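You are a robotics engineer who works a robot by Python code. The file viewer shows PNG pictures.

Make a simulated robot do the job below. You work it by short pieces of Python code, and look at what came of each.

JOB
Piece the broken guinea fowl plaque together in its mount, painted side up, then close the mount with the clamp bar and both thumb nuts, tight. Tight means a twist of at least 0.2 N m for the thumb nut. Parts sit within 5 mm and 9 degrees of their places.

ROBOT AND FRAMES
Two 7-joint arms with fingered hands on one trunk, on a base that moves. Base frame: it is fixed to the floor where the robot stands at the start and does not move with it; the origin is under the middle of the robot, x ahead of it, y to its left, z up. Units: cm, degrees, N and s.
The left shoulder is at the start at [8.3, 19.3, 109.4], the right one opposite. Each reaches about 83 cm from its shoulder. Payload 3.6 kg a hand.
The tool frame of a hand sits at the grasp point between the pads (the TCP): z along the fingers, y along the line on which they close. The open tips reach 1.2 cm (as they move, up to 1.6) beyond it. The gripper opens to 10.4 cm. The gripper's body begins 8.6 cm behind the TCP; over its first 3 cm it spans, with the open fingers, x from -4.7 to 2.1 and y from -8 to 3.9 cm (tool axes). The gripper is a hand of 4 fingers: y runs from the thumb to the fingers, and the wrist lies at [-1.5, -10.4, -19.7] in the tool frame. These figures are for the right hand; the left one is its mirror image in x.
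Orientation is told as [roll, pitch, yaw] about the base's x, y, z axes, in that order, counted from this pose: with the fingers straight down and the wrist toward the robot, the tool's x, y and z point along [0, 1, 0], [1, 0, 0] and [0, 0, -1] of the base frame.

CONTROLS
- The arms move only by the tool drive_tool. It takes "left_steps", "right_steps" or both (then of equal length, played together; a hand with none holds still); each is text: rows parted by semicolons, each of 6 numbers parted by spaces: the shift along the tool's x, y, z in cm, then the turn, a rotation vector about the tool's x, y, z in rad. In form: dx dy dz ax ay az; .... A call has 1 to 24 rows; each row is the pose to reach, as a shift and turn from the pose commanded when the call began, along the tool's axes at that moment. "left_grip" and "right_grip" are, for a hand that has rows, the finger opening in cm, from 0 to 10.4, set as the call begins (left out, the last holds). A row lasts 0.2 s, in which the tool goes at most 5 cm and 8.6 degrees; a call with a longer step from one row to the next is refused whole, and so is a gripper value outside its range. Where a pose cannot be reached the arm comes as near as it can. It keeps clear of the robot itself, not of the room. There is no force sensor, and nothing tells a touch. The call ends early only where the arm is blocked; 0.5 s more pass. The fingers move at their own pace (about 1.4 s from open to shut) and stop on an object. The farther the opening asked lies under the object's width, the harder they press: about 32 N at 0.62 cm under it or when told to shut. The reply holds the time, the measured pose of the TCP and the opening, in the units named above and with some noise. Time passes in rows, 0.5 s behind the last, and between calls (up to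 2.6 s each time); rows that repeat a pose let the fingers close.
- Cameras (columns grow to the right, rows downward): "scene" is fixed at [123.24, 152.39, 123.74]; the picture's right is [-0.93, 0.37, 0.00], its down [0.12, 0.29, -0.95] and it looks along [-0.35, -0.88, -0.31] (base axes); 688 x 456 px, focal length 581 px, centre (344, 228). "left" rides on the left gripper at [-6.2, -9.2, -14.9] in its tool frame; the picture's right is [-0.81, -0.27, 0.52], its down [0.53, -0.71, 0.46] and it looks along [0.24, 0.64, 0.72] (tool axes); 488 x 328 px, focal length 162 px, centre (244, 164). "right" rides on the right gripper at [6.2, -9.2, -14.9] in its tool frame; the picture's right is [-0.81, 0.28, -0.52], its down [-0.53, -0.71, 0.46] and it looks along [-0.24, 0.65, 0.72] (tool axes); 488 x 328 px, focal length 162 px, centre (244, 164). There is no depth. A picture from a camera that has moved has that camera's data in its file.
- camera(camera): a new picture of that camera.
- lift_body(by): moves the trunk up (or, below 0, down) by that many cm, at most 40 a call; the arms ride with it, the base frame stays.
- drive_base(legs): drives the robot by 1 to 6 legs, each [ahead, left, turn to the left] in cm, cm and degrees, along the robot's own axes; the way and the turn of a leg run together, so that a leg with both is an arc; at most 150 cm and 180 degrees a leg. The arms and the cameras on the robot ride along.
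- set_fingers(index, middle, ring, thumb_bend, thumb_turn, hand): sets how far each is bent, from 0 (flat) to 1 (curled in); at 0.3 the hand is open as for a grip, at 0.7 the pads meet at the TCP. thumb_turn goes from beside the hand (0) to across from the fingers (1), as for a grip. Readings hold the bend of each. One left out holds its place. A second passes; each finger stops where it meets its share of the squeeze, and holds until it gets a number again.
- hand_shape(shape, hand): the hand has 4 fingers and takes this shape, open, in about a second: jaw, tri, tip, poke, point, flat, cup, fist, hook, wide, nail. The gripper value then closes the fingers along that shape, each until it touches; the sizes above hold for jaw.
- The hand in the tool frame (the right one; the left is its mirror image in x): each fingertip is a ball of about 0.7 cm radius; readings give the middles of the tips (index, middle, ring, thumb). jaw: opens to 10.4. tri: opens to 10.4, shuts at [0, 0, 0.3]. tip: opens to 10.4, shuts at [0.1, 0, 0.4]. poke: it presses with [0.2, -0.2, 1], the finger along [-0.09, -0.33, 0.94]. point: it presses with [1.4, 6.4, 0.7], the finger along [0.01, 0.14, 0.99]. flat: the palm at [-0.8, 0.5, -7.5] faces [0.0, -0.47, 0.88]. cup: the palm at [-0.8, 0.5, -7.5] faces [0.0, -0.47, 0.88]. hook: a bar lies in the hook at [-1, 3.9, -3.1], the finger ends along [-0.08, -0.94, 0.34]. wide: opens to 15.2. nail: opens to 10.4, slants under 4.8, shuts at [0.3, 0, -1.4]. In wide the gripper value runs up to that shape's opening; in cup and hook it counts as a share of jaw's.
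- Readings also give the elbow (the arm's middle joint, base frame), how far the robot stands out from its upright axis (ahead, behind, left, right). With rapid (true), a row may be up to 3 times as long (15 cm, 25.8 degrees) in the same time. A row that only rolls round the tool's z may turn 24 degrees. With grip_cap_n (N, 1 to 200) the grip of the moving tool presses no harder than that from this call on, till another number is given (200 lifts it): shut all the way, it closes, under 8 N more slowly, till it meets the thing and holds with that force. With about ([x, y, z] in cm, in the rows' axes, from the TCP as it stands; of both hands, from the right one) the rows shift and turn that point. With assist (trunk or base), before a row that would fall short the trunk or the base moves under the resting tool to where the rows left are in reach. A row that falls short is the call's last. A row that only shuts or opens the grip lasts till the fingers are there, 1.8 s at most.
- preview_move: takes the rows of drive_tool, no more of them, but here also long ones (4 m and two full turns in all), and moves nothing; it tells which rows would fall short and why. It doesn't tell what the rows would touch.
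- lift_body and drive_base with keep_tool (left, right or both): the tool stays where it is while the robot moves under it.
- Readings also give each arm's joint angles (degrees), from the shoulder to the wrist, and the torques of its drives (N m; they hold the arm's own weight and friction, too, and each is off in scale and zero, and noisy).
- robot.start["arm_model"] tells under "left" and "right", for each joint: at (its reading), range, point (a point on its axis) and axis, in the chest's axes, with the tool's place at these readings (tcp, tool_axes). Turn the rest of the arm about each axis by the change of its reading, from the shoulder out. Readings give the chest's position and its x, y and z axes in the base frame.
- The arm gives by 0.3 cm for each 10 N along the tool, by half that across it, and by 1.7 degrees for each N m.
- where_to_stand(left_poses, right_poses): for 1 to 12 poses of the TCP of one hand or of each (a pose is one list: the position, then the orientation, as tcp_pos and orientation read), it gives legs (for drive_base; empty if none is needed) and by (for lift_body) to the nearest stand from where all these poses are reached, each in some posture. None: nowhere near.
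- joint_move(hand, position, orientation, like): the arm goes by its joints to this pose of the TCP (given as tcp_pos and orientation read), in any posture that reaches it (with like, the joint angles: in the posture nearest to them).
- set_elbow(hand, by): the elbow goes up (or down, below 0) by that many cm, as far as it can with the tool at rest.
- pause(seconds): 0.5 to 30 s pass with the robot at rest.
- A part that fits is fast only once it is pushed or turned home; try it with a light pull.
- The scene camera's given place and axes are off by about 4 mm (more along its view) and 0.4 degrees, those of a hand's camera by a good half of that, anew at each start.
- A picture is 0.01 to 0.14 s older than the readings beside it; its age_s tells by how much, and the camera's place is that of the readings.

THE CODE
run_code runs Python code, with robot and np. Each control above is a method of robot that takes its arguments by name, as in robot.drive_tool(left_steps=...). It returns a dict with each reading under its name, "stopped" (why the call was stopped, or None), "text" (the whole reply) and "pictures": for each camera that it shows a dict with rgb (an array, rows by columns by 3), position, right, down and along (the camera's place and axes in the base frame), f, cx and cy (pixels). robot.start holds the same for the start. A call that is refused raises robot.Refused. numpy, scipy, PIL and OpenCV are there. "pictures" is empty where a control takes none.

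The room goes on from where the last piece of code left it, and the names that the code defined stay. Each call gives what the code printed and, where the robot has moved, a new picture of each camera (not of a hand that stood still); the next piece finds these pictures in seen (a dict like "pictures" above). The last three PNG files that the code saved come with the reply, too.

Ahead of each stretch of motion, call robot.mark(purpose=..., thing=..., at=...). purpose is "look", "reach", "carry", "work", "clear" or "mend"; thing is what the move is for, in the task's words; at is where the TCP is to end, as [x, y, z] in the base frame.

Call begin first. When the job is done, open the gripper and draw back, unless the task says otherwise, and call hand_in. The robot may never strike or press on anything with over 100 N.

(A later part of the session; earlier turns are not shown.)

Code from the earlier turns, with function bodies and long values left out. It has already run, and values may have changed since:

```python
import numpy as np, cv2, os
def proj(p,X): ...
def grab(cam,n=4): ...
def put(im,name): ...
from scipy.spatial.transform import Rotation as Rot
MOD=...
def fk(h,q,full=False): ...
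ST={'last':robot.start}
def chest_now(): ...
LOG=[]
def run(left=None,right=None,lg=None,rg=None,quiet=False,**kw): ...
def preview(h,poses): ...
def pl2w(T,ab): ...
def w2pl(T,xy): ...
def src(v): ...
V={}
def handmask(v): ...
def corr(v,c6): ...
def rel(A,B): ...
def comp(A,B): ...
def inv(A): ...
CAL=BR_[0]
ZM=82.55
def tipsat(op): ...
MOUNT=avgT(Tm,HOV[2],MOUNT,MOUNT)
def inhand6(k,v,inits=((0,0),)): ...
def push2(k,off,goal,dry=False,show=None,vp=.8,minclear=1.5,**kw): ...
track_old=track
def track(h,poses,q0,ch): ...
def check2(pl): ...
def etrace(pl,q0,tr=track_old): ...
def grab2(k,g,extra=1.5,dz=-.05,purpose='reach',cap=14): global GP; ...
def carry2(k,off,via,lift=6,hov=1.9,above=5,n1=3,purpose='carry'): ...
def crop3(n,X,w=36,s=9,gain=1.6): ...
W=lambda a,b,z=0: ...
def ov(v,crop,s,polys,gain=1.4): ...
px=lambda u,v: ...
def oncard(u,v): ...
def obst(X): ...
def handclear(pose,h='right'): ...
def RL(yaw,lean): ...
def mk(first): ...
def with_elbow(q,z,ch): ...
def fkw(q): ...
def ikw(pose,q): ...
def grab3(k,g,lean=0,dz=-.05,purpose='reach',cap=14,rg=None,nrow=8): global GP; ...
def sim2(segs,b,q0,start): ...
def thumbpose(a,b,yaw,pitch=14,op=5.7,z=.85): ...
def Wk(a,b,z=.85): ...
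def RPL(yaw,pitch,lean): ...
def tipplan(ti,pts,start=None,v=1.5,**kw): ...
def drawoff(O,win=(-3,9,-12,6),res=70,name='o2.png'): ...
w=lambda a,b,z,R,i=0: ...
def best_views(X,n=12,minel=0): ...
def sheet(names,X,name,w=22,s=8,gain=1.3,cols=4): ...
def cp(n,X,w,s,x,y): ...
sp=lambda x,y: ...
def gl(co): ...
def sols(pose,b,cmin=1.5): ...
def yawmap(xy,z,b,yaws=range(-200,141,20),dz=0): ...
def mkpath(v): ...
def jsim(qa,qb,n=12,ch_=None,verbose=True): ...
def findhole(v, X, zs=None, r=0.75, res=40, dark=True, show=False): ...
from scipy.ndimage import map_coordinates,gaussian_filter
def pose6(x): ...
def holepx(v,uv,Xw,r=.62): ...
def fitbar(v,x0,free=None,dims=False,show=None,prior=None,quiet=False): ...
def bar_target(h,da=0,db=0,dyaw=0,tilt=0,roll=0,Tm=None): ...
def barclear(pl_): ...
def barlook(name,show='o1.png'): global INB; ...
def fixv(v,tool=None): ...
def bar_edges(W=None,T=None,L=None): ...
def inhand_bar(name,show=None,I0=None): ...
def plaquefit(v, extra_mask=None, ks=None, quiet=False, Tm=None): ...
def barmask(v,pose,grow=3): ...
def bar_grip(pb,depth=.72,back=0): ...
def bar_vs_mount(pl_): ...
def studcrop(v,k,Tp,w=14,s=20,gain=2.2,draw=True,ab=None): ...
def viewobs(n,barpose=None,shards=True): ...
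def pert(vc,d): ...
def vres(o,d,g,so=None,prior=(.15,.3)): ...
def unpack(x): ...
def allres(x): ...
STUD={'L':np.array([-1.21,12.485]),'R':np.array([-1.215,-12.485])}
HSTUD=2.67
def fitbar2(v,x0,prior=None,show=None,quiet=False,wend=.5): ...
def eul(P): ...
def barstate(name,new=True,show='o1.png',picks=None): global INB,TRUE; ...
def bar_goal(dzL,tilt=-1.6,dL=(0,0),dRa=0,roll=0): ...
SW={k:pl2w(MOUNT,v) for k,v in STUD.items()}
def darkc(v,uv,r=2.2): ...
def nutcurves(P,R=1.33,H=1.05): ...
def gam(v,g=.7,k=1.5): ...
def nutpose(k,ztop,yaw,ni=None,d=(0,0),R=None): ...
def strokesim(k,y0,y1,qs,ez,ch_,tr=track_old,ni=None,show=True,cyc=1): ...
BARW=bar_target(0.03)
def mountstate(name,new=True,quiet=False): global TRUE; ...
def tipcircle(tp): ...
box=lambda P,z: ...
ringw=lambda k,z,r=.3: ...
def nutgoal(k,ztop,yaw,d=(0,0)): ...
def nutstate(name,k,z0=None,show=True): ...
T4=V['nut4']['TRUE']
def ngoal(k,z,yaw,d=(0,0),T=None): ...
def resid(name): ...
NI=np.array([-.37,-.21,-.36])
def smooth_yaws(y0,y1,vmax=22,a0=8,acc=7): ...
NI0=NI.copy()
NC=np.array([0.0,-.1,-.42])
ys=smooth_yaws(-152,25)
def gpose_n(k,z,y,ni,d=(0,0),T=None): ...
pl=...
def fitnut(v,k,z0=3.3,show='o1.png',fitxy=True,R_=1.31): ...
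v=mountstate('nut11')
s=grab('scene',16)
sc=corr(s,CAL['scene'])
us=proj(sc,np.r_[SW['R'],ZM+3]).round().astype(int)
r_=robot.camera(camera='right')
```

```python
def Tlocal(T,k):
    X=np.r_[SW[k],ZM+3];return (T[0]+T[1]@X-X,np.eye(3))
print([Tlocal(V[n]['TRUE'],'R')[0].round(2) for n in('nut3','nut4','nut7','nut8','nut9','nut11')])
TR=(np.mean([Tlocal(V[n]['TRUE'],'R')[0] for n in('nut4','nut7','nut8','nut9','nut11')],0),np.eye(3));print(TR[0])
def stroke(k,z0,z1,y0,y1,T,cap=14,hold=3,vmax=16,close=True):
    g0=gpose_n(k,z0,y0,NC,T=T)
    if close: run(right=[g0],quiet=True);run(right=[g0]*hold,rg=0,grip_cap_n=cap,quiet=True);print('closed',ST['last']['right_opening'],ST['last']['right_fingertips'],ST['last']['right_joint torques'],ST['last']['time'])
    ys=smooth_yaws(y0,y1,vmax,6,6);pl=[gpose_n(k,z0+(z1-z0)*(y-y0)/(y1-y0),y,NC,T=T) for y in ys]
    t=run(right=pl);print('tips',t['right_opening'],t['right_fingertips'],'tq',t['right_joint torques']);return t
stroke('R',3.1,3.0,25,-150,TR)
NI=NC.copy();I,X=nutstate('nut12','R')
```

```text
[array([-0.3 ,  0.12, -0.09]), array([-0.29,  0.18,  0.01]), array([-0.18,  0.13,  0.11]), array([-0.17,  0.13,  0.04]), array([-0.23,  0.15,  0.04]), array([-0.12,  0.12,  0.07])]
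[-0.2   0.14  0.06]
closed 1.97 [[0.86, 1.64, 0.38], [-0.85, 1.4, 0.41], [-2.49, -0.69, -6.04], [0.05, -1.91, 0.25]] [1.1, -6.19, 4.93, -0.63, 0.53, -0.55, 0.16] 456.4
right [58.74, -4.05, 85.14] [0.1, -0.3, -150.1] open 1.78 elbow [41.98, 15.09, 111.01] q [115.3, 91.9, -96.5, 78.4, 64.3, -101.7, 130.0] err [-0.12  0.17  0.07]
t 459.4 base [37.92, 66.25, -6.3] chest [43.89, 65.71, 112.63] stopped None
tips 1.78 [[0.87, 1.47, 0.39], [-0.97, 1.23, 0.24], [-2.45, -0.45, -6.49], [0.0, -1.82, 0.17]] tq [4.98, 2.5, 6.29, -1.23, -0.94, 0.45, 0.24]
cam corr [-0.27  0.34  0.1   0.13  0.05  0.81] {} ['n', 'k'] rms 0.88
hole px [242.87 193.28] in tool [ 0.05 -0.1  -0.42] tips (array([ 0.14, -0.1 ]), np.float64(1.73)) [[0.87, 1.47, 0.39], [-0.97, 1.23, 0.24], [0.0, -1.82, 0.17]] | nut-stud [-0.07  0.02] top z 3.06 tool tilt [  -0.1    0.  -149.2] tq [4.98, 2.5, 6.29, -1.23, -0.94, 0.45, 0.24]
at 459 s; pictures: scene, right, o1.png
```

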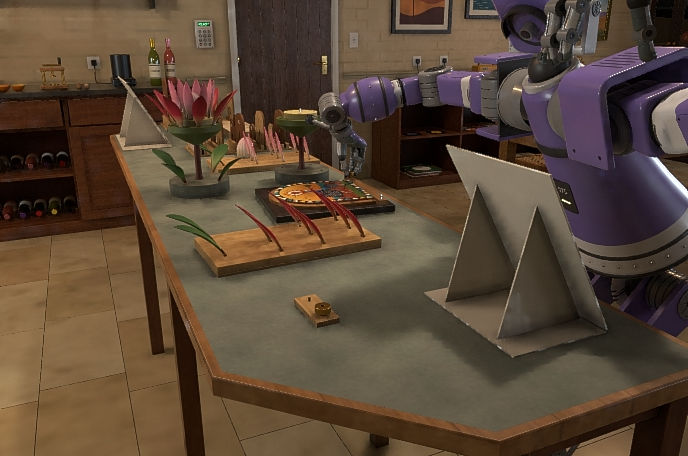

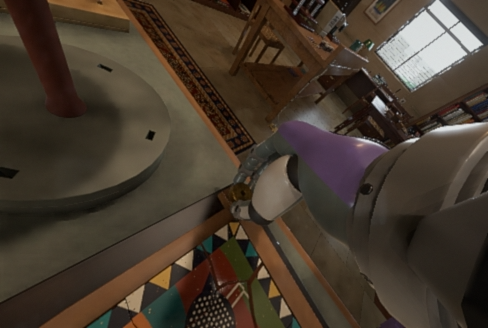

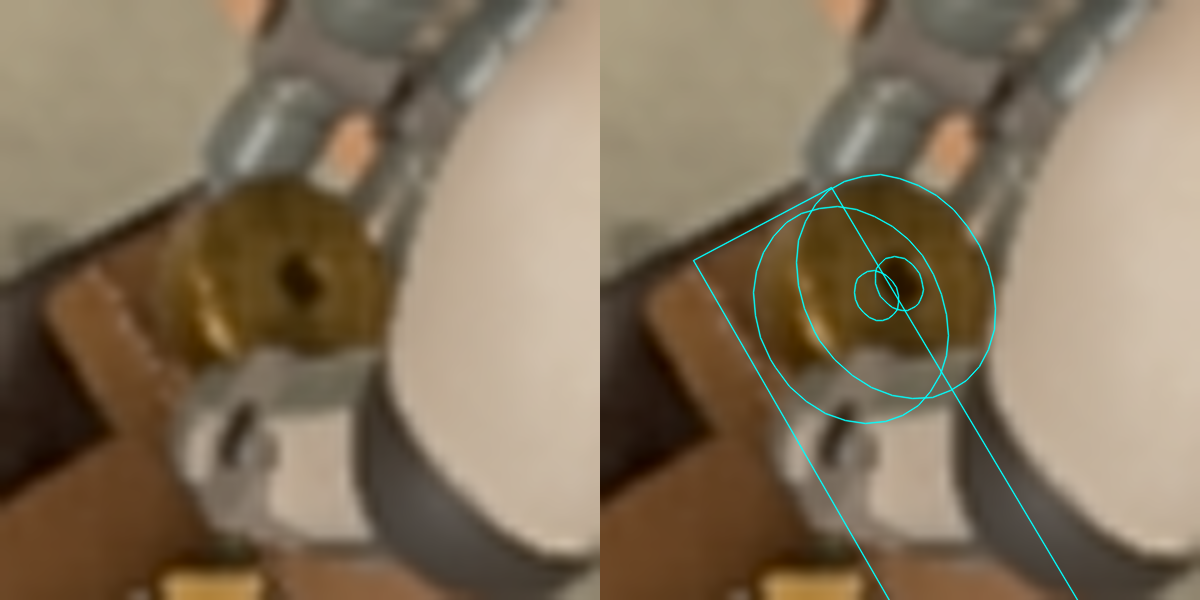

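```python
m=MOD['right']
def linkR(q):
    Rs=[];R=np.eye(3)
    for k in range(7): R=R@Rot.from_rotvec(np.array(m['ax'][k])*np.radians(q[k]-m['at'][k])).as_matrix();Rs.append(R)
    return Rs
def gfeat(t):
    q=np.array(t['right_joint angles']);cr=np.array(t['chest axes']).T;g=cr.T@[0,0,-1.];p,R,pts,axs=fk('right',q,True);Rs=linkR(q)
    return [np.concatenate([np.cross(Rs[i].T,g)@axs[j] for i in range(j,7)]+[[1.]]) for j in range(7)]
LG=[t for t in LOG if 'right_joint torques' in t];print(len(LG))
Qa=np.array([t['right_joint angles'] for t in LG]);Ta=np.array([t['right_joint torques'] for t in LG]);tt=np.array([t['time'] for t in LG])
SG=np.zeros_like(Qa)
for i in range(1,len(LG)):
    d=Qa[i]-Qa[i-1];SG[i]=np.where(np.abs(d)>.6,np.sign(d),SG[i-1])
F=[gfeat(t) for t in LG];use=tt<442.5;GC=[]
for j in range(7):
    A=np.c_[np.array([f[j] for f in F]),SG[:,j]];w_=use*1.
    for it in range(6):
        c=np.linalg.solve(A.T@(A*w_[:,None])+1e-4*np.eye(A.shape[1]),A.T@(w_*Ta[:,j]));r=Ta[:,j]-A@c;sd=1.48*np.median(np.abs(r[use]));w_=use/(1+(r/sd/2)**2)
    GC.append((c,sd));print(j+1,'sd',round(sd,3),'fric',round(c[-1],3))
def wrench(t,sg,ni=None,verbose=True):
    f=gfeat(t);r=np.array([t['right_joint torques'][j]-np.r_[f[j],sg[j]]@GC[j][0] for j in range(7)]);sd=np.array([g[1] for g in GC])
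    q=np.array(t['right_joint angles']);cr=np.array(t['chest axes']).T;p,R,pts,axs=fk('right',q,True);X=p+R@np.array([0,-.1,.1])
    J=np.c_[np.cross(axs,(X-pts)/100)@R,axs@R];pr=np.array([15,15,15,.12,.12,1]);A=np.r_[J/sd[:,None],np.diag(1/pr)];C=np.linalg.inv(A.T@A);x=C@A.T@np.r_[r/sd,np.zeros(6)]
    if verbose: print('t',t['time'],'res',r.round(2),'F tool',x[:3].round(1),'M',x[3:].round(2),'sd Mz',np.sqrt(C[5,5]).round(2))
    return x
for i in np.where(tt>439)[0]: wrench(LG[i],SG[i])
```

```text
205
1 sd 0.394 fric -0.048
2 sd 0.425 fric -0.059
3 sd 0.164 fric -0.002
4 sd 0.19 fric -0.032
5 sd 0.067 fric 0.004
6 sd 0.079 fric 0.007
7 sd 0.042 fric -0.005
t 439.8 res [-0.43  0.61  0.33  0.12 -0.04  0.06  0.03] F tool [ 0.  -0.1 -0.9] M [ 0.08 -0.03  0.04] sd Mz 0.08
t 441.5 res [-0.55 -0.38  0.25 -0.02  0.08 -0.08  0.03] F tool [ 0.3 -0.2 -1. ] M [0.01 0.01 0.  ] sd Mz 0.08
t 442.3 res [ 0.4   0.35  0.29  0.2  -0.04 -0.09  0.03] F tool [ 0.5 -0.4 -1.3] M [ 0.07 -0.03  0.02] sd Mz 0.08
t 443.3 res [-1.41  0.82 -1.7   0.14 -0.33  0.1  -0.07] F tool [-0.2  1.4  6.4] M [-0.04 -0.   -0.01] sd Mz 0.08
t 446.2 res [-1.36 -0.03 -0.73 -0.7   0.05 -0.33 -0.08] F tool [-1.1  0.3  1.8] M [ 0.11  0.02 -0.04] sd Mz 0.08
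t 448.8 res [ 0.27 -0.49  0.22  0.23 -0.09  0.1  -0.03] F tool [ 0.3 -0.5 -0.6] M [-0.04  0.02 -0.08] sd Mz 0.08
t 449.5 res [ 0.48  0.35  0.24 -0.07 -0.04 -0.07 -0.02] F tool [-0.2  0.2 -1.1] M [ 0.07 -0.01 -0.02] sd Mz 0.08
t 450.8 res [ 0.34 -0.7   0.44 -0.11 -0.07 -0.03 -0.04] F tool [ 0.2 -0.4 -1.6] M [ 0.   -0.06 -0.02] sd Mz 0.08
t 451.3 res [-0.32 -0.46 -0.11 -0.22  0.01  0.01 -0.  ] F tool [0.3 0.1 0.5] M [-0.02 -0.05  0.03] sd Mz 0.08
t 454.2 res [-0.3   0.07 -0.2  -0.26 -0.04 -0.08  0.03] F tool [ 0.4 -0.5  0.1] M [-0.03  0.01  0.03] sd Mz 0.08
t 454.7 res [ 0.11 -0.2  -0.01  0.06  0.    0.02 -0.02] F tool [-0.2  0.2  0.2] M [ 0.02  0.01 -0.02] sd Mz 0.08
t 456.4 res [-0.93  0.84 -0.52 -0.09 -0.17 -0.63  0.07] F tool [ 2.7 -1.4 -0.5] M [-0.01  0.   -0.01] sd Mz 0.08
t 459.4 res [-0.28 -0.07  0.32 -0.34 -0.33  0.76  0.17] F tool [3.7 0.  1.9] M [0.05 0.   0.06] sd Mz 0.07
at 459 s; pictures: none, as the robot has not moved
```

```python
def windback(k,z0,z1,y0,y1,T,op=3.6):
    ys=smooth_yaws(y0,y1);pl=[gpose_n(k,z0,y0,NC,T=T)]+[gpose_n(k,z0+(z1-z0)*(y-y0)/(y1-y0),y,NC,T=T) for y in ys]
    return run(right=pl,rg=op)
def wr(t=None): return wrench(t or ST['last'],np.zeros(7))
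windback('R',3.02,3.02,-150,25,TR);wr()
v=mountstate('nut13');fitnut(v,'R');
```

```text
right [58.99, -3.99, 85.12] [0.1, -0.2, 25.3] open 3.77 elbow [37.13, 15.92, 109.18] q [132.3, 100.1, -111.7, 49.2, 134.1, -77.9, -90.3] err [-0.04  0.14  0.03]
t 463.1 base [37.92, 66.25, -6.3] chest [43.93, 65.65, 112.12] stopped None
t 463.1 res [-0.6  -0.39 -0.18 -0.17 -0.02 -0.02  0.03] F tool [-0.  -0.   0.5] M [-0.    0.03  0.02] sd Mz 0.08
cam corr [-0.09  0.05  0.13  0.19 -0.21  0.02] {'ro': 40, 'af': 7, 'bl': 43, 'ab': 54} ['a', 'e', 'g', 'b', 'p', 'j', 'f', 'l', 'k'] rms 0.46
hole px [242.87 193.75] -> top z on the stud axis 3.26 miss px 0.13
in tool [ 0.1  -0.23 -0.55]
at 463 s; pictures: scene, right, o1.png
```

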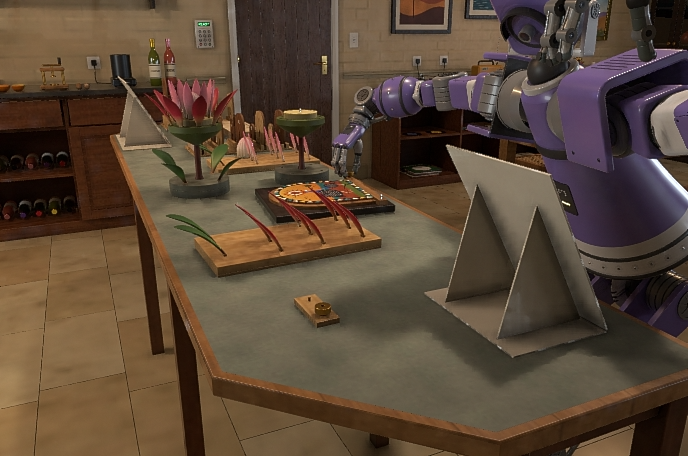

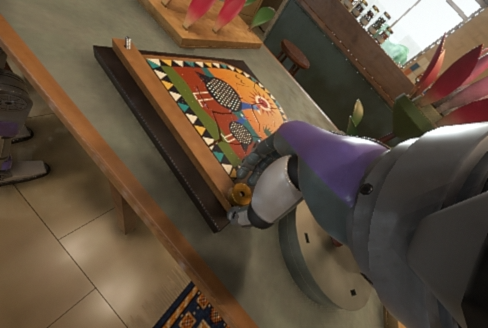

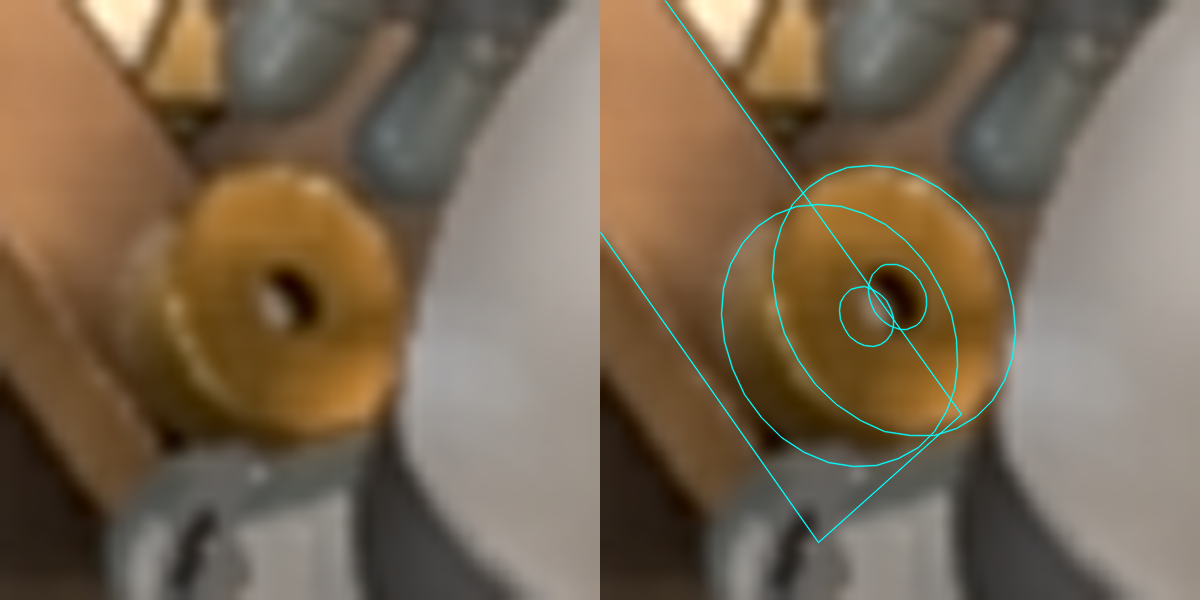

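```python
def nutz(v,k,z0=3.1,R_=1.33):
    vt=v['vt'];im=gaussian_filter(src(v).astype(float),(.3,.3,0));f=im[...,0]-im[...,2]*1.0;c=w2pl(MOUNT,vt['position'][:2])-STUD[k];az=np.arctan2(-c[1],-c[0])
    th=az+np.radians(np.arange(-60,81,5));rr=np.arange(.9,1.8,.01);P=STUD[k]+rr[None,:,None]*np.stack([np.cos(th),np.sin(th)],-1)[:,None]
    uv=proj(vt,np.concatenate([pl2w(MOUNT,P.reshape(-1,2)),np.full((P.size//2,1),ZM+z0)],1));Fv=map_coordinates(f,[uv[:,1]-.5,uv[:,0]-.5],order=3).reshape(len(th),-1);D=Fv[:,:-10]-Fv[:,10:];re=rr[5:-5][D.argmax(1)];ok=D.max(1)>12
    h=vt['position'][2]-ZM-z0;sl=np.linalg.norm(c)/h;A=np.c_[np.cos(th-az)*sl][ok];dz=np.median((re[ok]-R_)[np.abs(th-az)[ok]<.7]/A[:,0][np.abs(th-az)[ok]<.7])
    print('radii',re[ok].round(2),'top z',round(z0+dz,2));return z0+dz
nutz(V['nut11'],'R');nutz(V['nut13'],'R');
```

```text
radii [1.37 1.37 1.39 1.42 1.43 1.43 1.43 1.42 1.42 1.42 1.43 1.44 1.43 1.42 1.42 1.42 1.41 1.4  1.39 1.38 1.35 1.34 1.33 1.33 1.32 1.31 1.31 1.31 1.3 ] top z 3.23
radii [1.31 1.3  1.3  1.32 1.33 1.36 1.37 1.38 1.37 1.36 1.36 1.38 1.39 1.4  1.41 1.42 1.42 1.42 1.41 1.39 1.37 1.35 1.35 1.35 1.35 1.34 1.33 1.32 1.32] top z 3.17
at 463 s; pictures: none, as the robot has not moved
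```

```python
NC=np.array([-.09,-.04,-.42])
def stroke(k,z0,z1,y0,y1,T,cap=14,hold=3,vmax=18,close=True):
    if close: run(right=[gpose_n(k,z0,y0,NC,T=T)]*hold,rg=0,grip_cap_n=cap,quiet=True);print('closed',ST['last']['right_opening'],ST['last']['right_fingertips']);wr()
    ys=smooth_yaws(y0,y1,vmax,6,6);pl=[gpose_n(k,z0+(z1-z0)*(y-y0)/(y1-y0),y,NC,T=T) for y in ys]
    t=run(right=pl);print('tips',t['right_opening'],t['right_fingertips'],tipcircle(t['right_fingertips']));wr();return t
stroke('R',3.02,2.95,25,-150,TR,cap=16)
NI=np.array([0,-.1,-.42]);I,X=nutstate('nut14','R')
```

```text
closed 2.2 [[0.85, 1.73, 0.44], [-0.84, 1.63, 0.41], [-2.51, -0.65, -5.51], [0.02, -2.14, 0.26]]
t 464.1 res [-0.07  0.45 -0.2  -0.18 -0.28 -0.06  0.02] F tool [ 0.2 -0.9 -0.1] M [0.07 0.01 0.01] sd Mz 0.08
right [58.76, -4.14, 85.2] [0.4, -0.3, -150.0] open 1.89 elbow [41.62, 14.99, 111.01] q [106.3, 91.8, -88.0, 78.3, 64.6, -101.0, 130.2] err [-0.19  0.13  0.18]
t 466.9 base [37.92, 66.25, -6.3] chest [43.84, 65.65, 112.58] stopped None
tips 1.89 [[0.77, 1.5, 0.27], [-1.03, 1.44, 0.22], [-2.5, -0.51, -6.61], [-0.17, -1.85, 0.23]] (array([-0.08, -0.07]), np.float64(1.78))
t 466.9 res [-0.16  1.01  0.33 -0.68 -0.71  0.25  0.13] F tool [ 2.8  1.7 -0.6] M [ 0.01  0.03 -0.02] sd Mz 0.07
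cam corr [-0.33  0.35  0.07 -0.39  0.02  0.32] {} ['n', 'f', 'k'] rms 0.9
hole px [244.02 193.63] in tool [-0.09 -0.06 -0.42] tips (array([-0.08, -0.07]), np.float64(1.78)) [[0.77, 1.5, 0.27], [-1.03, 1.44, 0.22], [-0.17, -1.85, 0.23]] | nut-stud [-0.13  0.05] top z 2.96 tool tilt [   0.3   -0.2 -149.7] tq [5.06, 6.2, 6.28, -1.57, -1.32, -0.05, 0.21]
at 467 s; pictures: scene, right, o1.png
```

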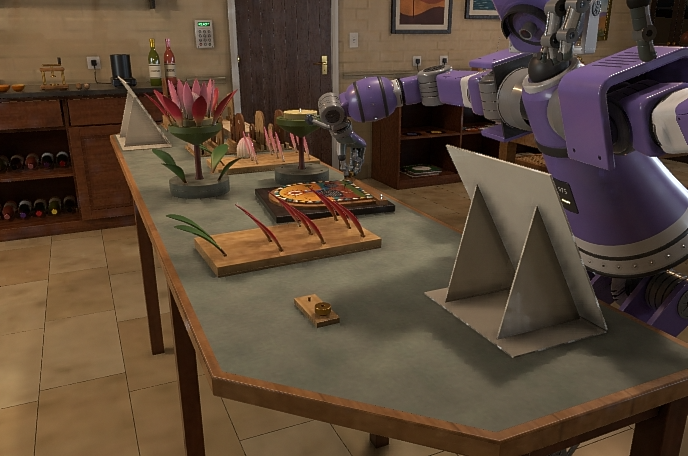

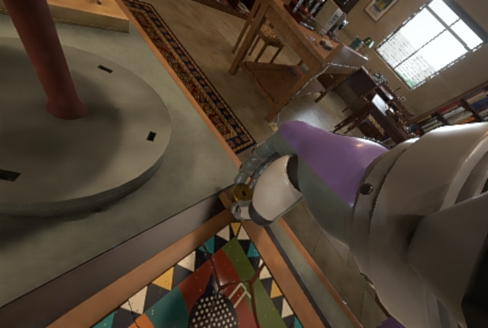

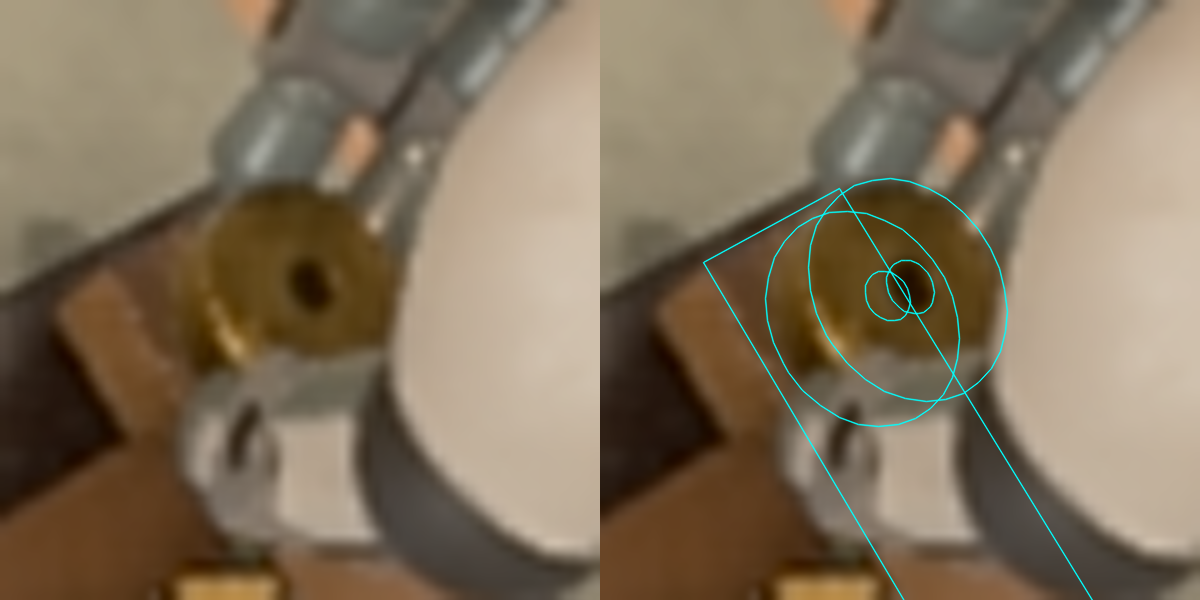

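```python
qn=ST['last']['right_joint angles'];ch=chest_now()
pl=[gpose_n('R',2.98,y,NC,T=TR) for y in np.arange(-150,26,5.)];Q,E=track_old('right',pl,qn,ch);print(np.abs(Q[:,5]).min(),Q[-1].round(),E.max())
windback('R',2.97,2.97,-150,25,TR);wr()
v=mountstate('nut15');nutz(v,'R');fitnut(v,'R')
qn=ST['last']['right_joint angles'];ch=chest_now();Q,E=track_old('right',pl[::-1],qn,ch);print(np.abs(Q[:,5]).min(),Q[-1].round(),E.max())
```

```text
31.804201315028777 [ 131.  100. -113.   49.  136.  -77.  -91.] 0.006185695370438452
right [58.64, -4.01, 85.12] [-0.2, 0.0, 24.8] open 3.69 elbow [36.6, 15.63, 109.52] q [129.0, 100.8, -109.6, 50.7, 134.9, -76.5, -90.2] err [-0.3   0.07  0.08]
t 470.7 base [37.92, 66.25, -6.3] chest [43.87, 65.67, 112.23] stopped None
t 470.7 res [-0.54  0.36  0.19  0.11 -0.07  0.07  0.01] F tool [-0.1 -0.1 -0.3] M [ 0.05 -0.02  0.02] sd Mz 0.08
cam corr [-0.25  0.16 -0.03 -0.19 -0.38 -0.15] {'ro': 58, 'af': 12, 'bl': 49, 'ab': 54} ['q', 'c', 'a', 'e', 'g', 'b', 'p', 'j', 'f', 'l', 'k'] rms 0.45
radii [1.12 1.1  1.1  1.11 1.15 1.2  1.24 1.27 1.31 1.34 1.34 1.35 1.37 1.38 1.39 1.39 1.38 1.37 1.36 1.36 1.34 1.32 1.31 1.32 1.34 1.34 1.34 1.33 1.31] top z 3.13
hole px [244.09 192.95] -> top z on the stud axis 3.09 miss px 0.1
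in tool [-0.02 -0.05 -0.54]
29.767382133207708 [  97.   91.  -78.   77.   65. -101.  129.] 0.01291528149231767
at 471 s; pictures: scene, right, o1.png
```

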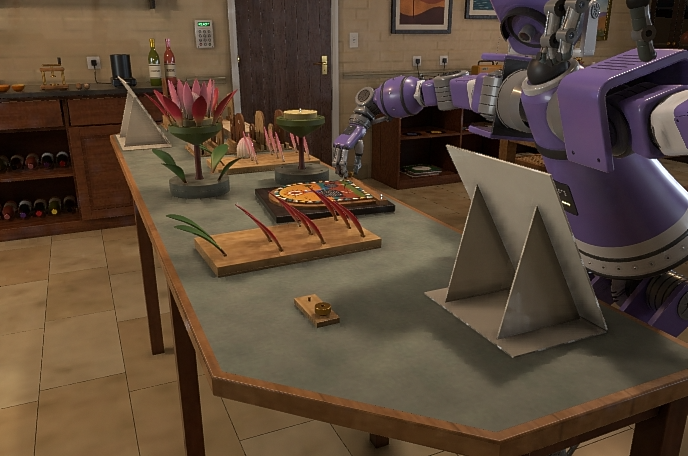

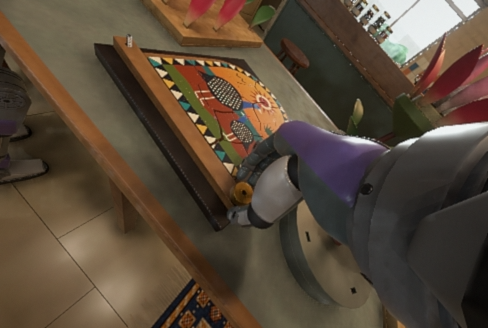

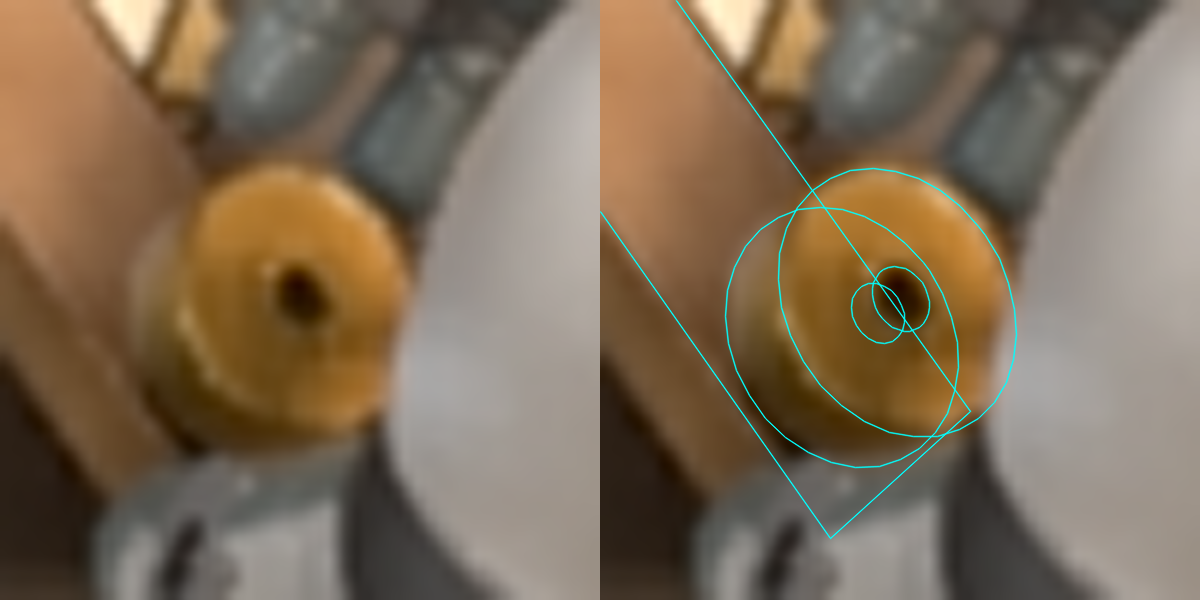

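```python
t=stroke('R',2.97,2.87,25,-150,TR,cap=16,hold=4)
x=wr()
if x[5]<.15:
    run(right=[gpose_n('R',z,-150,NC,T=TR) for z in(3.1,3.25)]);wr();print(ST['last']['right_fingertips'])
I,X=nutstate('nut16','R')
```

```text
closed 1.96 [[0.9, 1.52, 0.42], [-0.92, 1.37, 0.25], [-2.49, -0.57, -6.07], [-0.02, -1.86, 0.23]]
t 472.6 res [ 0.04 -0.18 -0.25 -0.08 -0.09 -0.38  0.04] F tool [ 1.3 -0.6 -0.6] M [ 0.04  0.04 -0.05] sd Mz 0.08
right [58.7, -4.05, 85.09] [0.3, -0.1, -149.5] open 1.88 elbow [41.3, 15.21, 110.93] q [103.6, 92.0, -85.6, 78.6, 64.7, -100.6, 130.1] err [-0.25  0.22  0.15]
t 475.4 base [37.92, 66.25, -6.3] chest [44.03, 65.69, 112.5] stopped None
tips 1.88 [[0.9, 1.41, 0.38], [-0.87, 1.43, 0.3], [-2.45, -0.43, -6.62], [-0.12, -1.91, 0.15]] (array([-0.  , -0.13]), np.float64(1.78))
t 475.4 res [ 0.07  0.5   0.56 -1.33 -1.24  0.7   0.23] F tool [6.2 2.3 0.1] M [-0.03 -0.03 -0.01] sd Mz 0.07
t 475.4 res [ 0.07  0.5   0.56 -1.33 -1.24  0.7   0.23] F tool [6.2 2.3 0.1] M [-0.03 -0.03 -0.01] sd Mz 0.07
right [58.73, -4.1, 85.21] [0.0, -0.3, -149.9] open 1.87 elbow [42.11, 14.84, 111.14] q [103.6, 91.7, -85.4, 78.2, 64.9, -101.3, 130.0] err [-0.22  0.17 -0.11]
t 476.1 base [37.92, 66.24, -6.3] chest [43.93, 65.68, 112.56] stopped None
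t 476.1 res [ 1.58  1.45  1.65 -0.76 -1.26  0.13  0.26] F tool [ 3.6  1.1 -5.8] M [-0.04  0.06  0.02] sd Mz 0.07
[[0.9, 1.41, 0.38], [-0.87, 1.43, 0.3], [-2.45, -0.43, -6.62], [-0.12, -1.91, 0.15]]
cam corr [-0.36  0.29 -0.29 -0.09 -0.01 -0.08] {} ['n', 'f', 'k'] rms 0.64
hole px [243.28 193.42] in tool [ 0.   -0.09 -0.42] tips (array([-0.  , -0.13]), np.float64(1.78)) [[0.9, 1.41, 0.38], [-0.87, 1.43, 0.3], [-0.12, -1.91, 0.15]] | nut-stud [-0.08  0.08] top z 2.9 tool tilt [   0.1   -0.  -150.1] tq [6.82, 7.42, 7.59, -1.66, -1.87, -0.18, 0.34]
at 476 s; pictures: scene, right, o1.png
```

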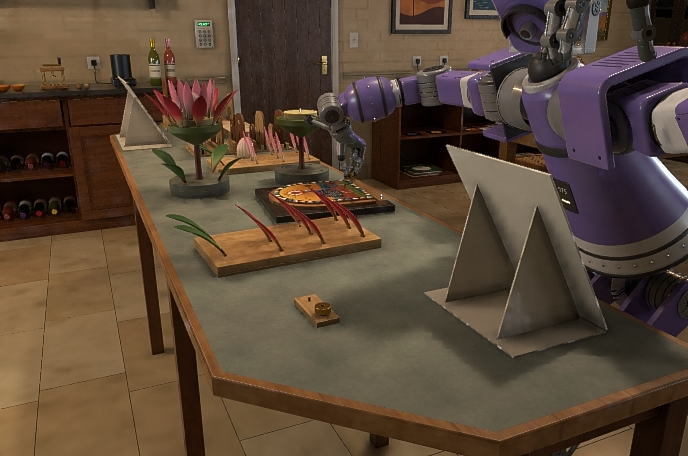

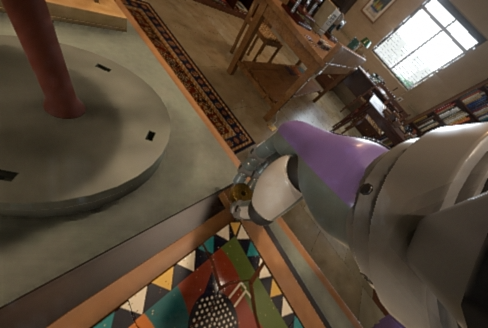

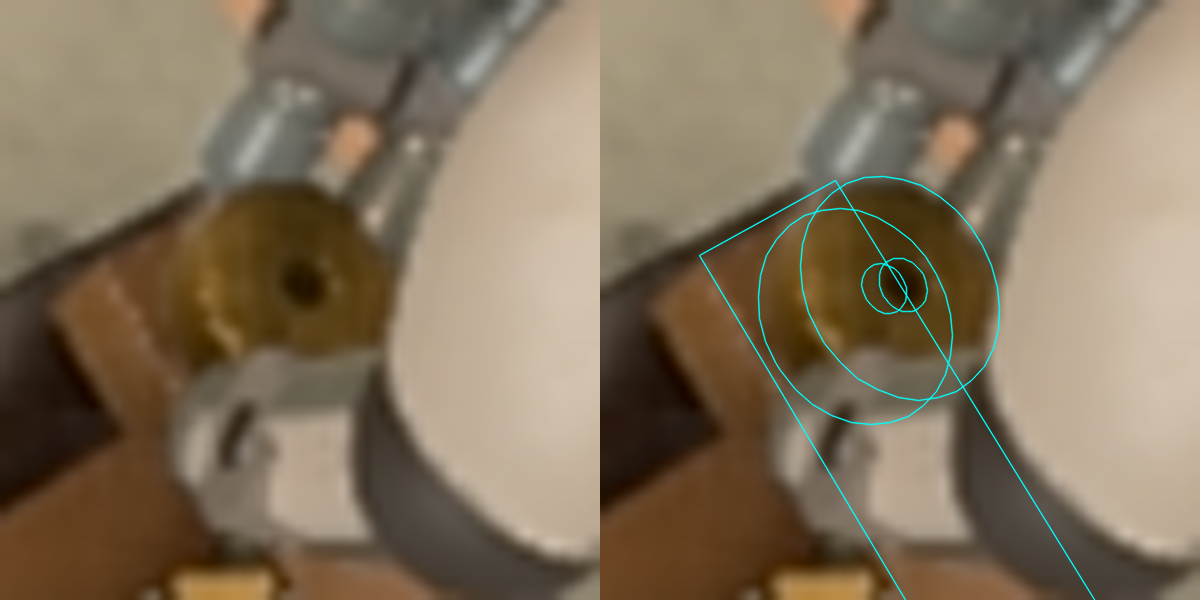

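```python
def stroke(k,z0,z1,y0,y1,T,cap=16,hold=4,vmax=18,close=True,dn=(.11,.04,0),nc0=None):
    nc0=NC if nc0 is None else nc0
    if close: run(right=[gpose_n(k,z0,y0,nc0,T=T)]*hold,rg=0,grip_cap_n=cap,quiet=True);print('closed',ST['last']['right_opening'],ST['last']['right_fingertips']);wr()
    ys=smooth_yaws(y0,y1,vmax,6,6);pl=[gpose_n(k,z0+(z1-z0)*(y-y0)/(y1-y0),y,nc0+np.array(dn)*(y-y0)/(y1-y0),T=T) for y in ys]
    t=run(right=pl);print('tips',t['right_opening'],t['right_fingertips'],tipcircle(t['right_fingertips']));return wr()
windback('R',3.0,2.92,-150,25,TR);wr()
v=mountstate('nut17');nutz(v,'R');fitnut(v,'R',show='o2.png')
qn=ST['last']['right_joint angles'];ch=chest_now();Q,E=track_old('right',pl[::-1],qn,ch);print(np.abs(Q[:,5]).min(),Q[-1].round(),E.max())
if np.abs(Q[:,5]).min()>18:
    x=stroke('R',2.92,2.85,25,-150,TR);I,X=nutstate('nut18','R')
```

```text
right [58.75, -3.95, 85.05] [0.1, -0.1, 25.1] open 3.82 elbow [37.09, 15.94, 110.01] q [129.2, 100.3, -110.7, 49.9, 135.8, -76.7, -90.9] err [-0.19  0.13  0.06]
t 479.1 base [37.92, 66.25, -6.3] chest [43.87, 65.72, 112.29] stopped None
t 479.1 res [ 0.36 -0.39 -0.17 -0.1  -0.03  0.08 -0.03] F tool [-0.5  0.2  0.7] M [-0.01  0.02 -0.02] sd Mz 0.08
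cam corr [-0.21  0.12 -0.03 -0.05 -0.12  0.17] {'ro': 58, 'af': 10, 'bl': 49, 'ab': 54} ['q', 'c', 'a', 'e', 'g', 'b', 'p', 'j', 'f', 'l', 'k'] rms 0.41
radii [1.02 1.01 1.02 1.03 1.06 1.09 1.12 1.16 1.21 1.25 1.27 1.28 1.27 1.28 1.32 1.33 1.34 1.34 1.34 1.34 1.32 1.3  1.29 1.28 1.29 1.31 1.31 1.31 1.32] top z 3.04
hole px [244.68 192.8 ] -> top z on the stud axis 3.05 miss px 0.22
in tool [-0.08 -0.06 -0.62]
29.76341771241755 [  97.   91.  -79.   77.   65. -101.  129.] 0.004580109401224372
closed 1.89 [[0.78, 1.44, 0.38], [-0.91, 1.5, 0.26], [-2.51, -0.6, -6.37], [0.13, -1.89, 0.31]]
t 481.3 res [ 0.03 -0.16  0.06 -0.01  0.04  0.1  -0.04] F tool [-0.5  0.2  0.2] M [-0.02 -0.   -0.02] sd Mz 0.08
right [58.69, -4.3, 84.96] [0.2, 0.2, -150.6] open 1.76 elbow [42.12, 15.17, 111.06] q [100.5, 91.7, -82.3, 77.7, 65.4, -101.0, 130.3] err [-0.24 -0.14  0.04]
t 484.3 base [37.92, 66.24, -6.3] chest [44.02, 65.71, 112.51] stopped None
tips 1.76 [[0.96, 1.3, 0.37], [-0.9, 1.48, 0.42], [-2.49, -0.41, -6.56], [0.0, -1.8, 0.38]] (array([-0.11, -0.07]), np.float64(1.74))
t 484.3 res [-1.64 -0.05 -1.19  0.03  0.77 -0.99 -0.17] F tool [-5.   0.9  1.1] M [ 0.   -0.08  0.08] sd Mz 0.07
cam corr [-0.24 -0.04  0.05 -0.07  0.01 -0.58] {} ['n', 'f', 'k'] rms 0.6
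hole px [244.39 193.45] in tool [-0.13 -0.01 -0.42] tips (array([-0.11, -0.07]), np.float64(1.74)) [[0.96, 1.3, 0.37], [-0.9, 1.48, 0.42], [0.0, -1.8, 0.38]] | nut-stud [-0.11  0.05] top z 2.85 tool tilt [   0.1   -0.  -150.6] tq [3.58, 6.85, 4.73, -0.89, 0.17, -1.29, -0.09]
at 484 s; pictures: scene, o2.png, o1.png
```

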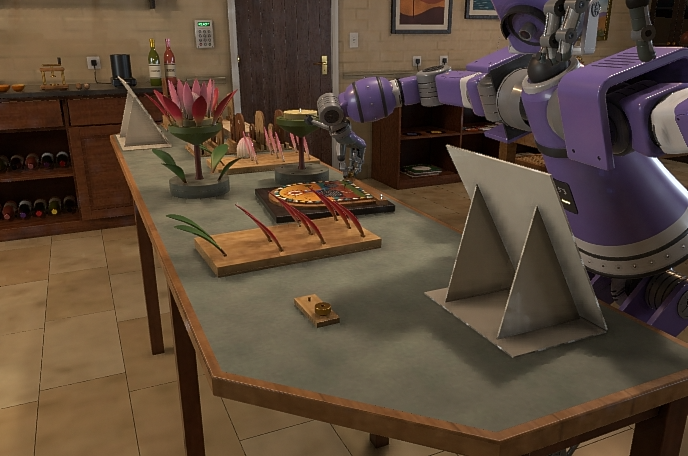

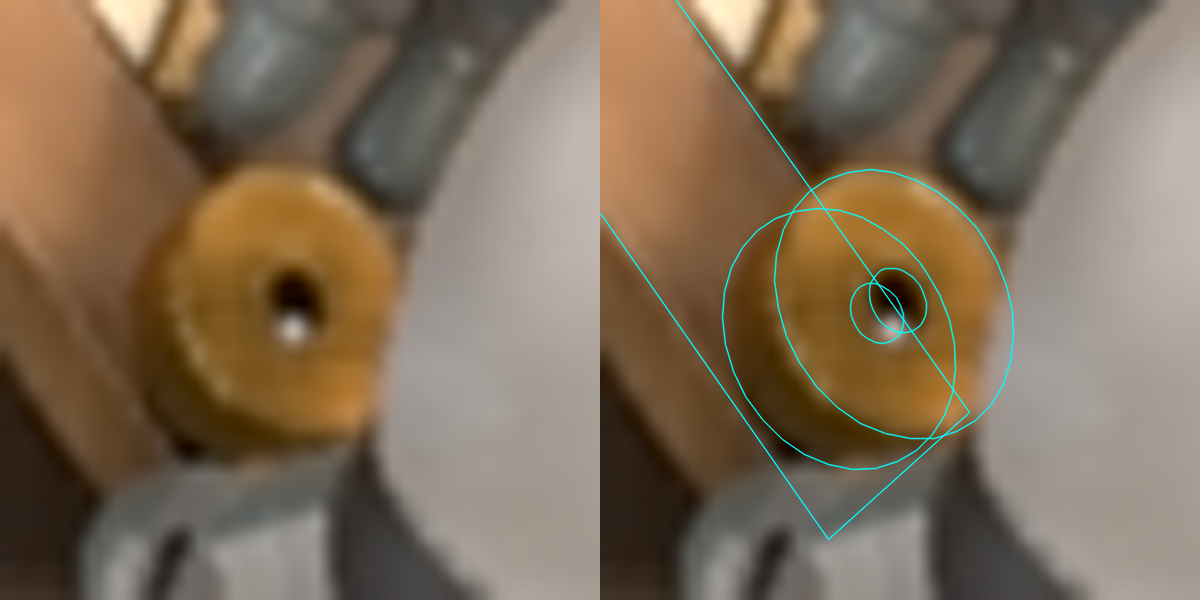

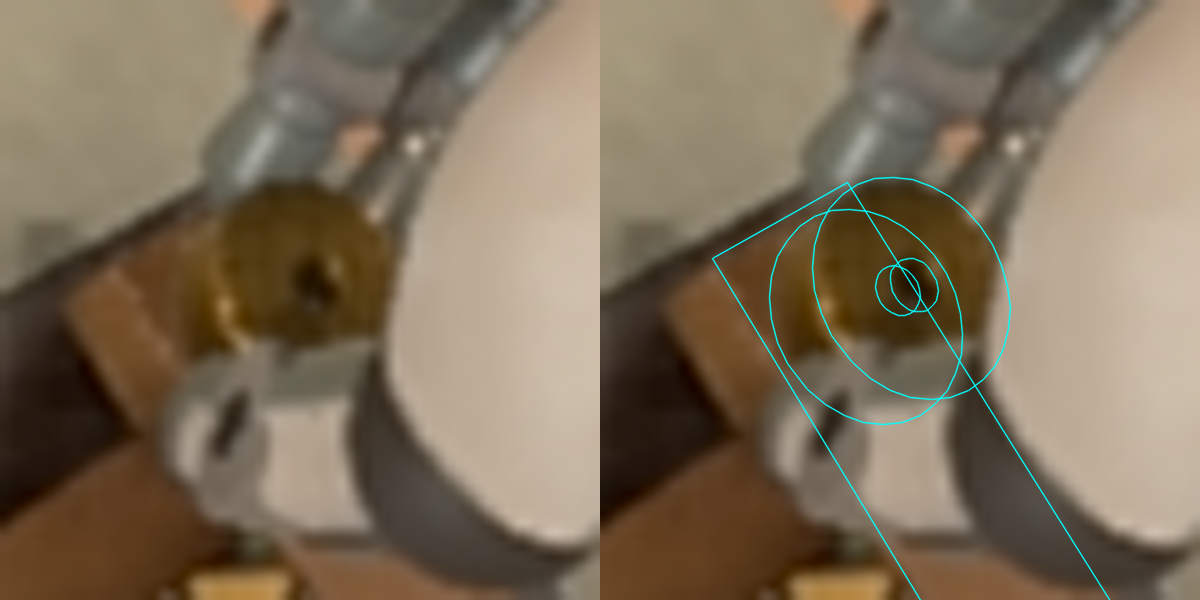

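```python
windback('R',2.88,2.92,-150,25,TR);wr()
v=mountstate('nut19');nutz(v,'R');fitnut(v,'R',show='o2.png')
qn=ST['last']['right_joint angles'];ch=chest_now();Q,E=track_old('right',pl[::-1],qn,ch);print(np.abs(Q[:,5]).min(),Q[-1].round(),E.max())
if np.abs(Q[:,5]).min()>18:
    x=stroke('R',2.92,2.87,25,-150,TR,dn=(.05,.03,0));I,X=nutstate('nut20','R')
```

```text
right [58.85, -4.05, 85.08] [-0.1, 0.0, 25.1] open 3.63 elbow [37.29, 15.6, 109.81] q [126.9, 100.2, -109.4, 50.2, 136.5, -76.1, -91.0] err [-0.09  0.03  0.09]
t 487.5 base [37.92, 66.25, -6.3] chest [43.99, 65.74, 112.47] stopped None
t 487.5 res [-0.58  0.1  -0.04  0.05 -0.07 -0.04  0.03] F tool [ 0.3 -0.1  0.1] M [ 0.03 -0.    0.02] sd Mz 0.08
cam corr [-0.16  0.12  0.02  0.   -0.23 -0.02] {'ro': 60, 'af': 12, 'bl': 49, 'ab': 54} ['q', 'c', 'a', 'e', 'g', 'b', 'j', 'f', 'l', 'k'] rms 0.42
radii [1.07 1.06 1.06 1.08 1.11 1.16 1.19 1.21 1.22 1.23 1.25 1.27 1.27 1.27 1.28 1.29 1.31 1.32 1.33 1.32 1.29 1.27 1.27 1.27 1.28 1.28 1.27 1.27 1.28] top z 3.02
hole px [243.82 193.47] -> top z on the stud axis 3.02 miss px 0.05
in tool [-0.03 -0.12 -0.51]
26.92597729715253 [  92.   91.  -74.   77.   65. -101.  129.] 0.011118644674369417
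closed 1.8 [[0.93, 1.39, 0.39], [-0.82, 1.61, 0.42], [-2.46, -0.6, -6.22], [0.11, -1.79, 0.33]]
t 489.4 res [ 0.31 -0.27  0.28  0.08  0.16  0.28 -0.01] F tool [-1.   0.8  0.2] M [-0.03 -0.01  0.04] sd Mz 0.08
right [58.76, -4.21, 85.05] [-0.1, 0.2, -150.3] open 1.81 elbow [41.66, 15.11, 111.19] q [96.5, 91.7, -77.9, 77.8, 65.5, -101.2, 129.9] err [-0.19  0.    0.11]
t 492.3 base [37.92, 66.24, -6.3] chest [43.87, 65.65, 112.35] stopped None
tips 1.81 [[0.97, 1.44, 0.34], [-0.98, 1.55, 0.44], [-2.43, -0.42, -6.53], [0.14, -1.74, 0.29]] (array([-0.09,  0.02]), np.float64(1.77))
t 492.3 res [ 0.35  0.26 -0.06  0.39  0.5  -0.38 -0.07] F tool [-2.7 -0.7 -1. ] M [ 0.07 -0.01  0.05] sd Mz 0.07
cam corr [-0.23  0.22  0.07 -0.03 -0.03  0.39] {} ['n', 'f', 'k'] rms 0.66
hole px [244.54 193.25] in tool [-0.14  0.02 -0.42] tips (array([-0.09,  0.02]), np.float64(1.77)) [[0.97, 1.44, 0.34], [-0.98, 1.55, 0.44], [0.14, -1.74, 0.29]] | nut-stud [-0.11  0.06] top z 2.88 tool tilt [   0.     0.  -149.6] tq [5.6, 8.29, 5.88, -0.52, -0.1, -0.68, 0.01]
at 492 s; pictures: scene, o2.png, o1.png
```

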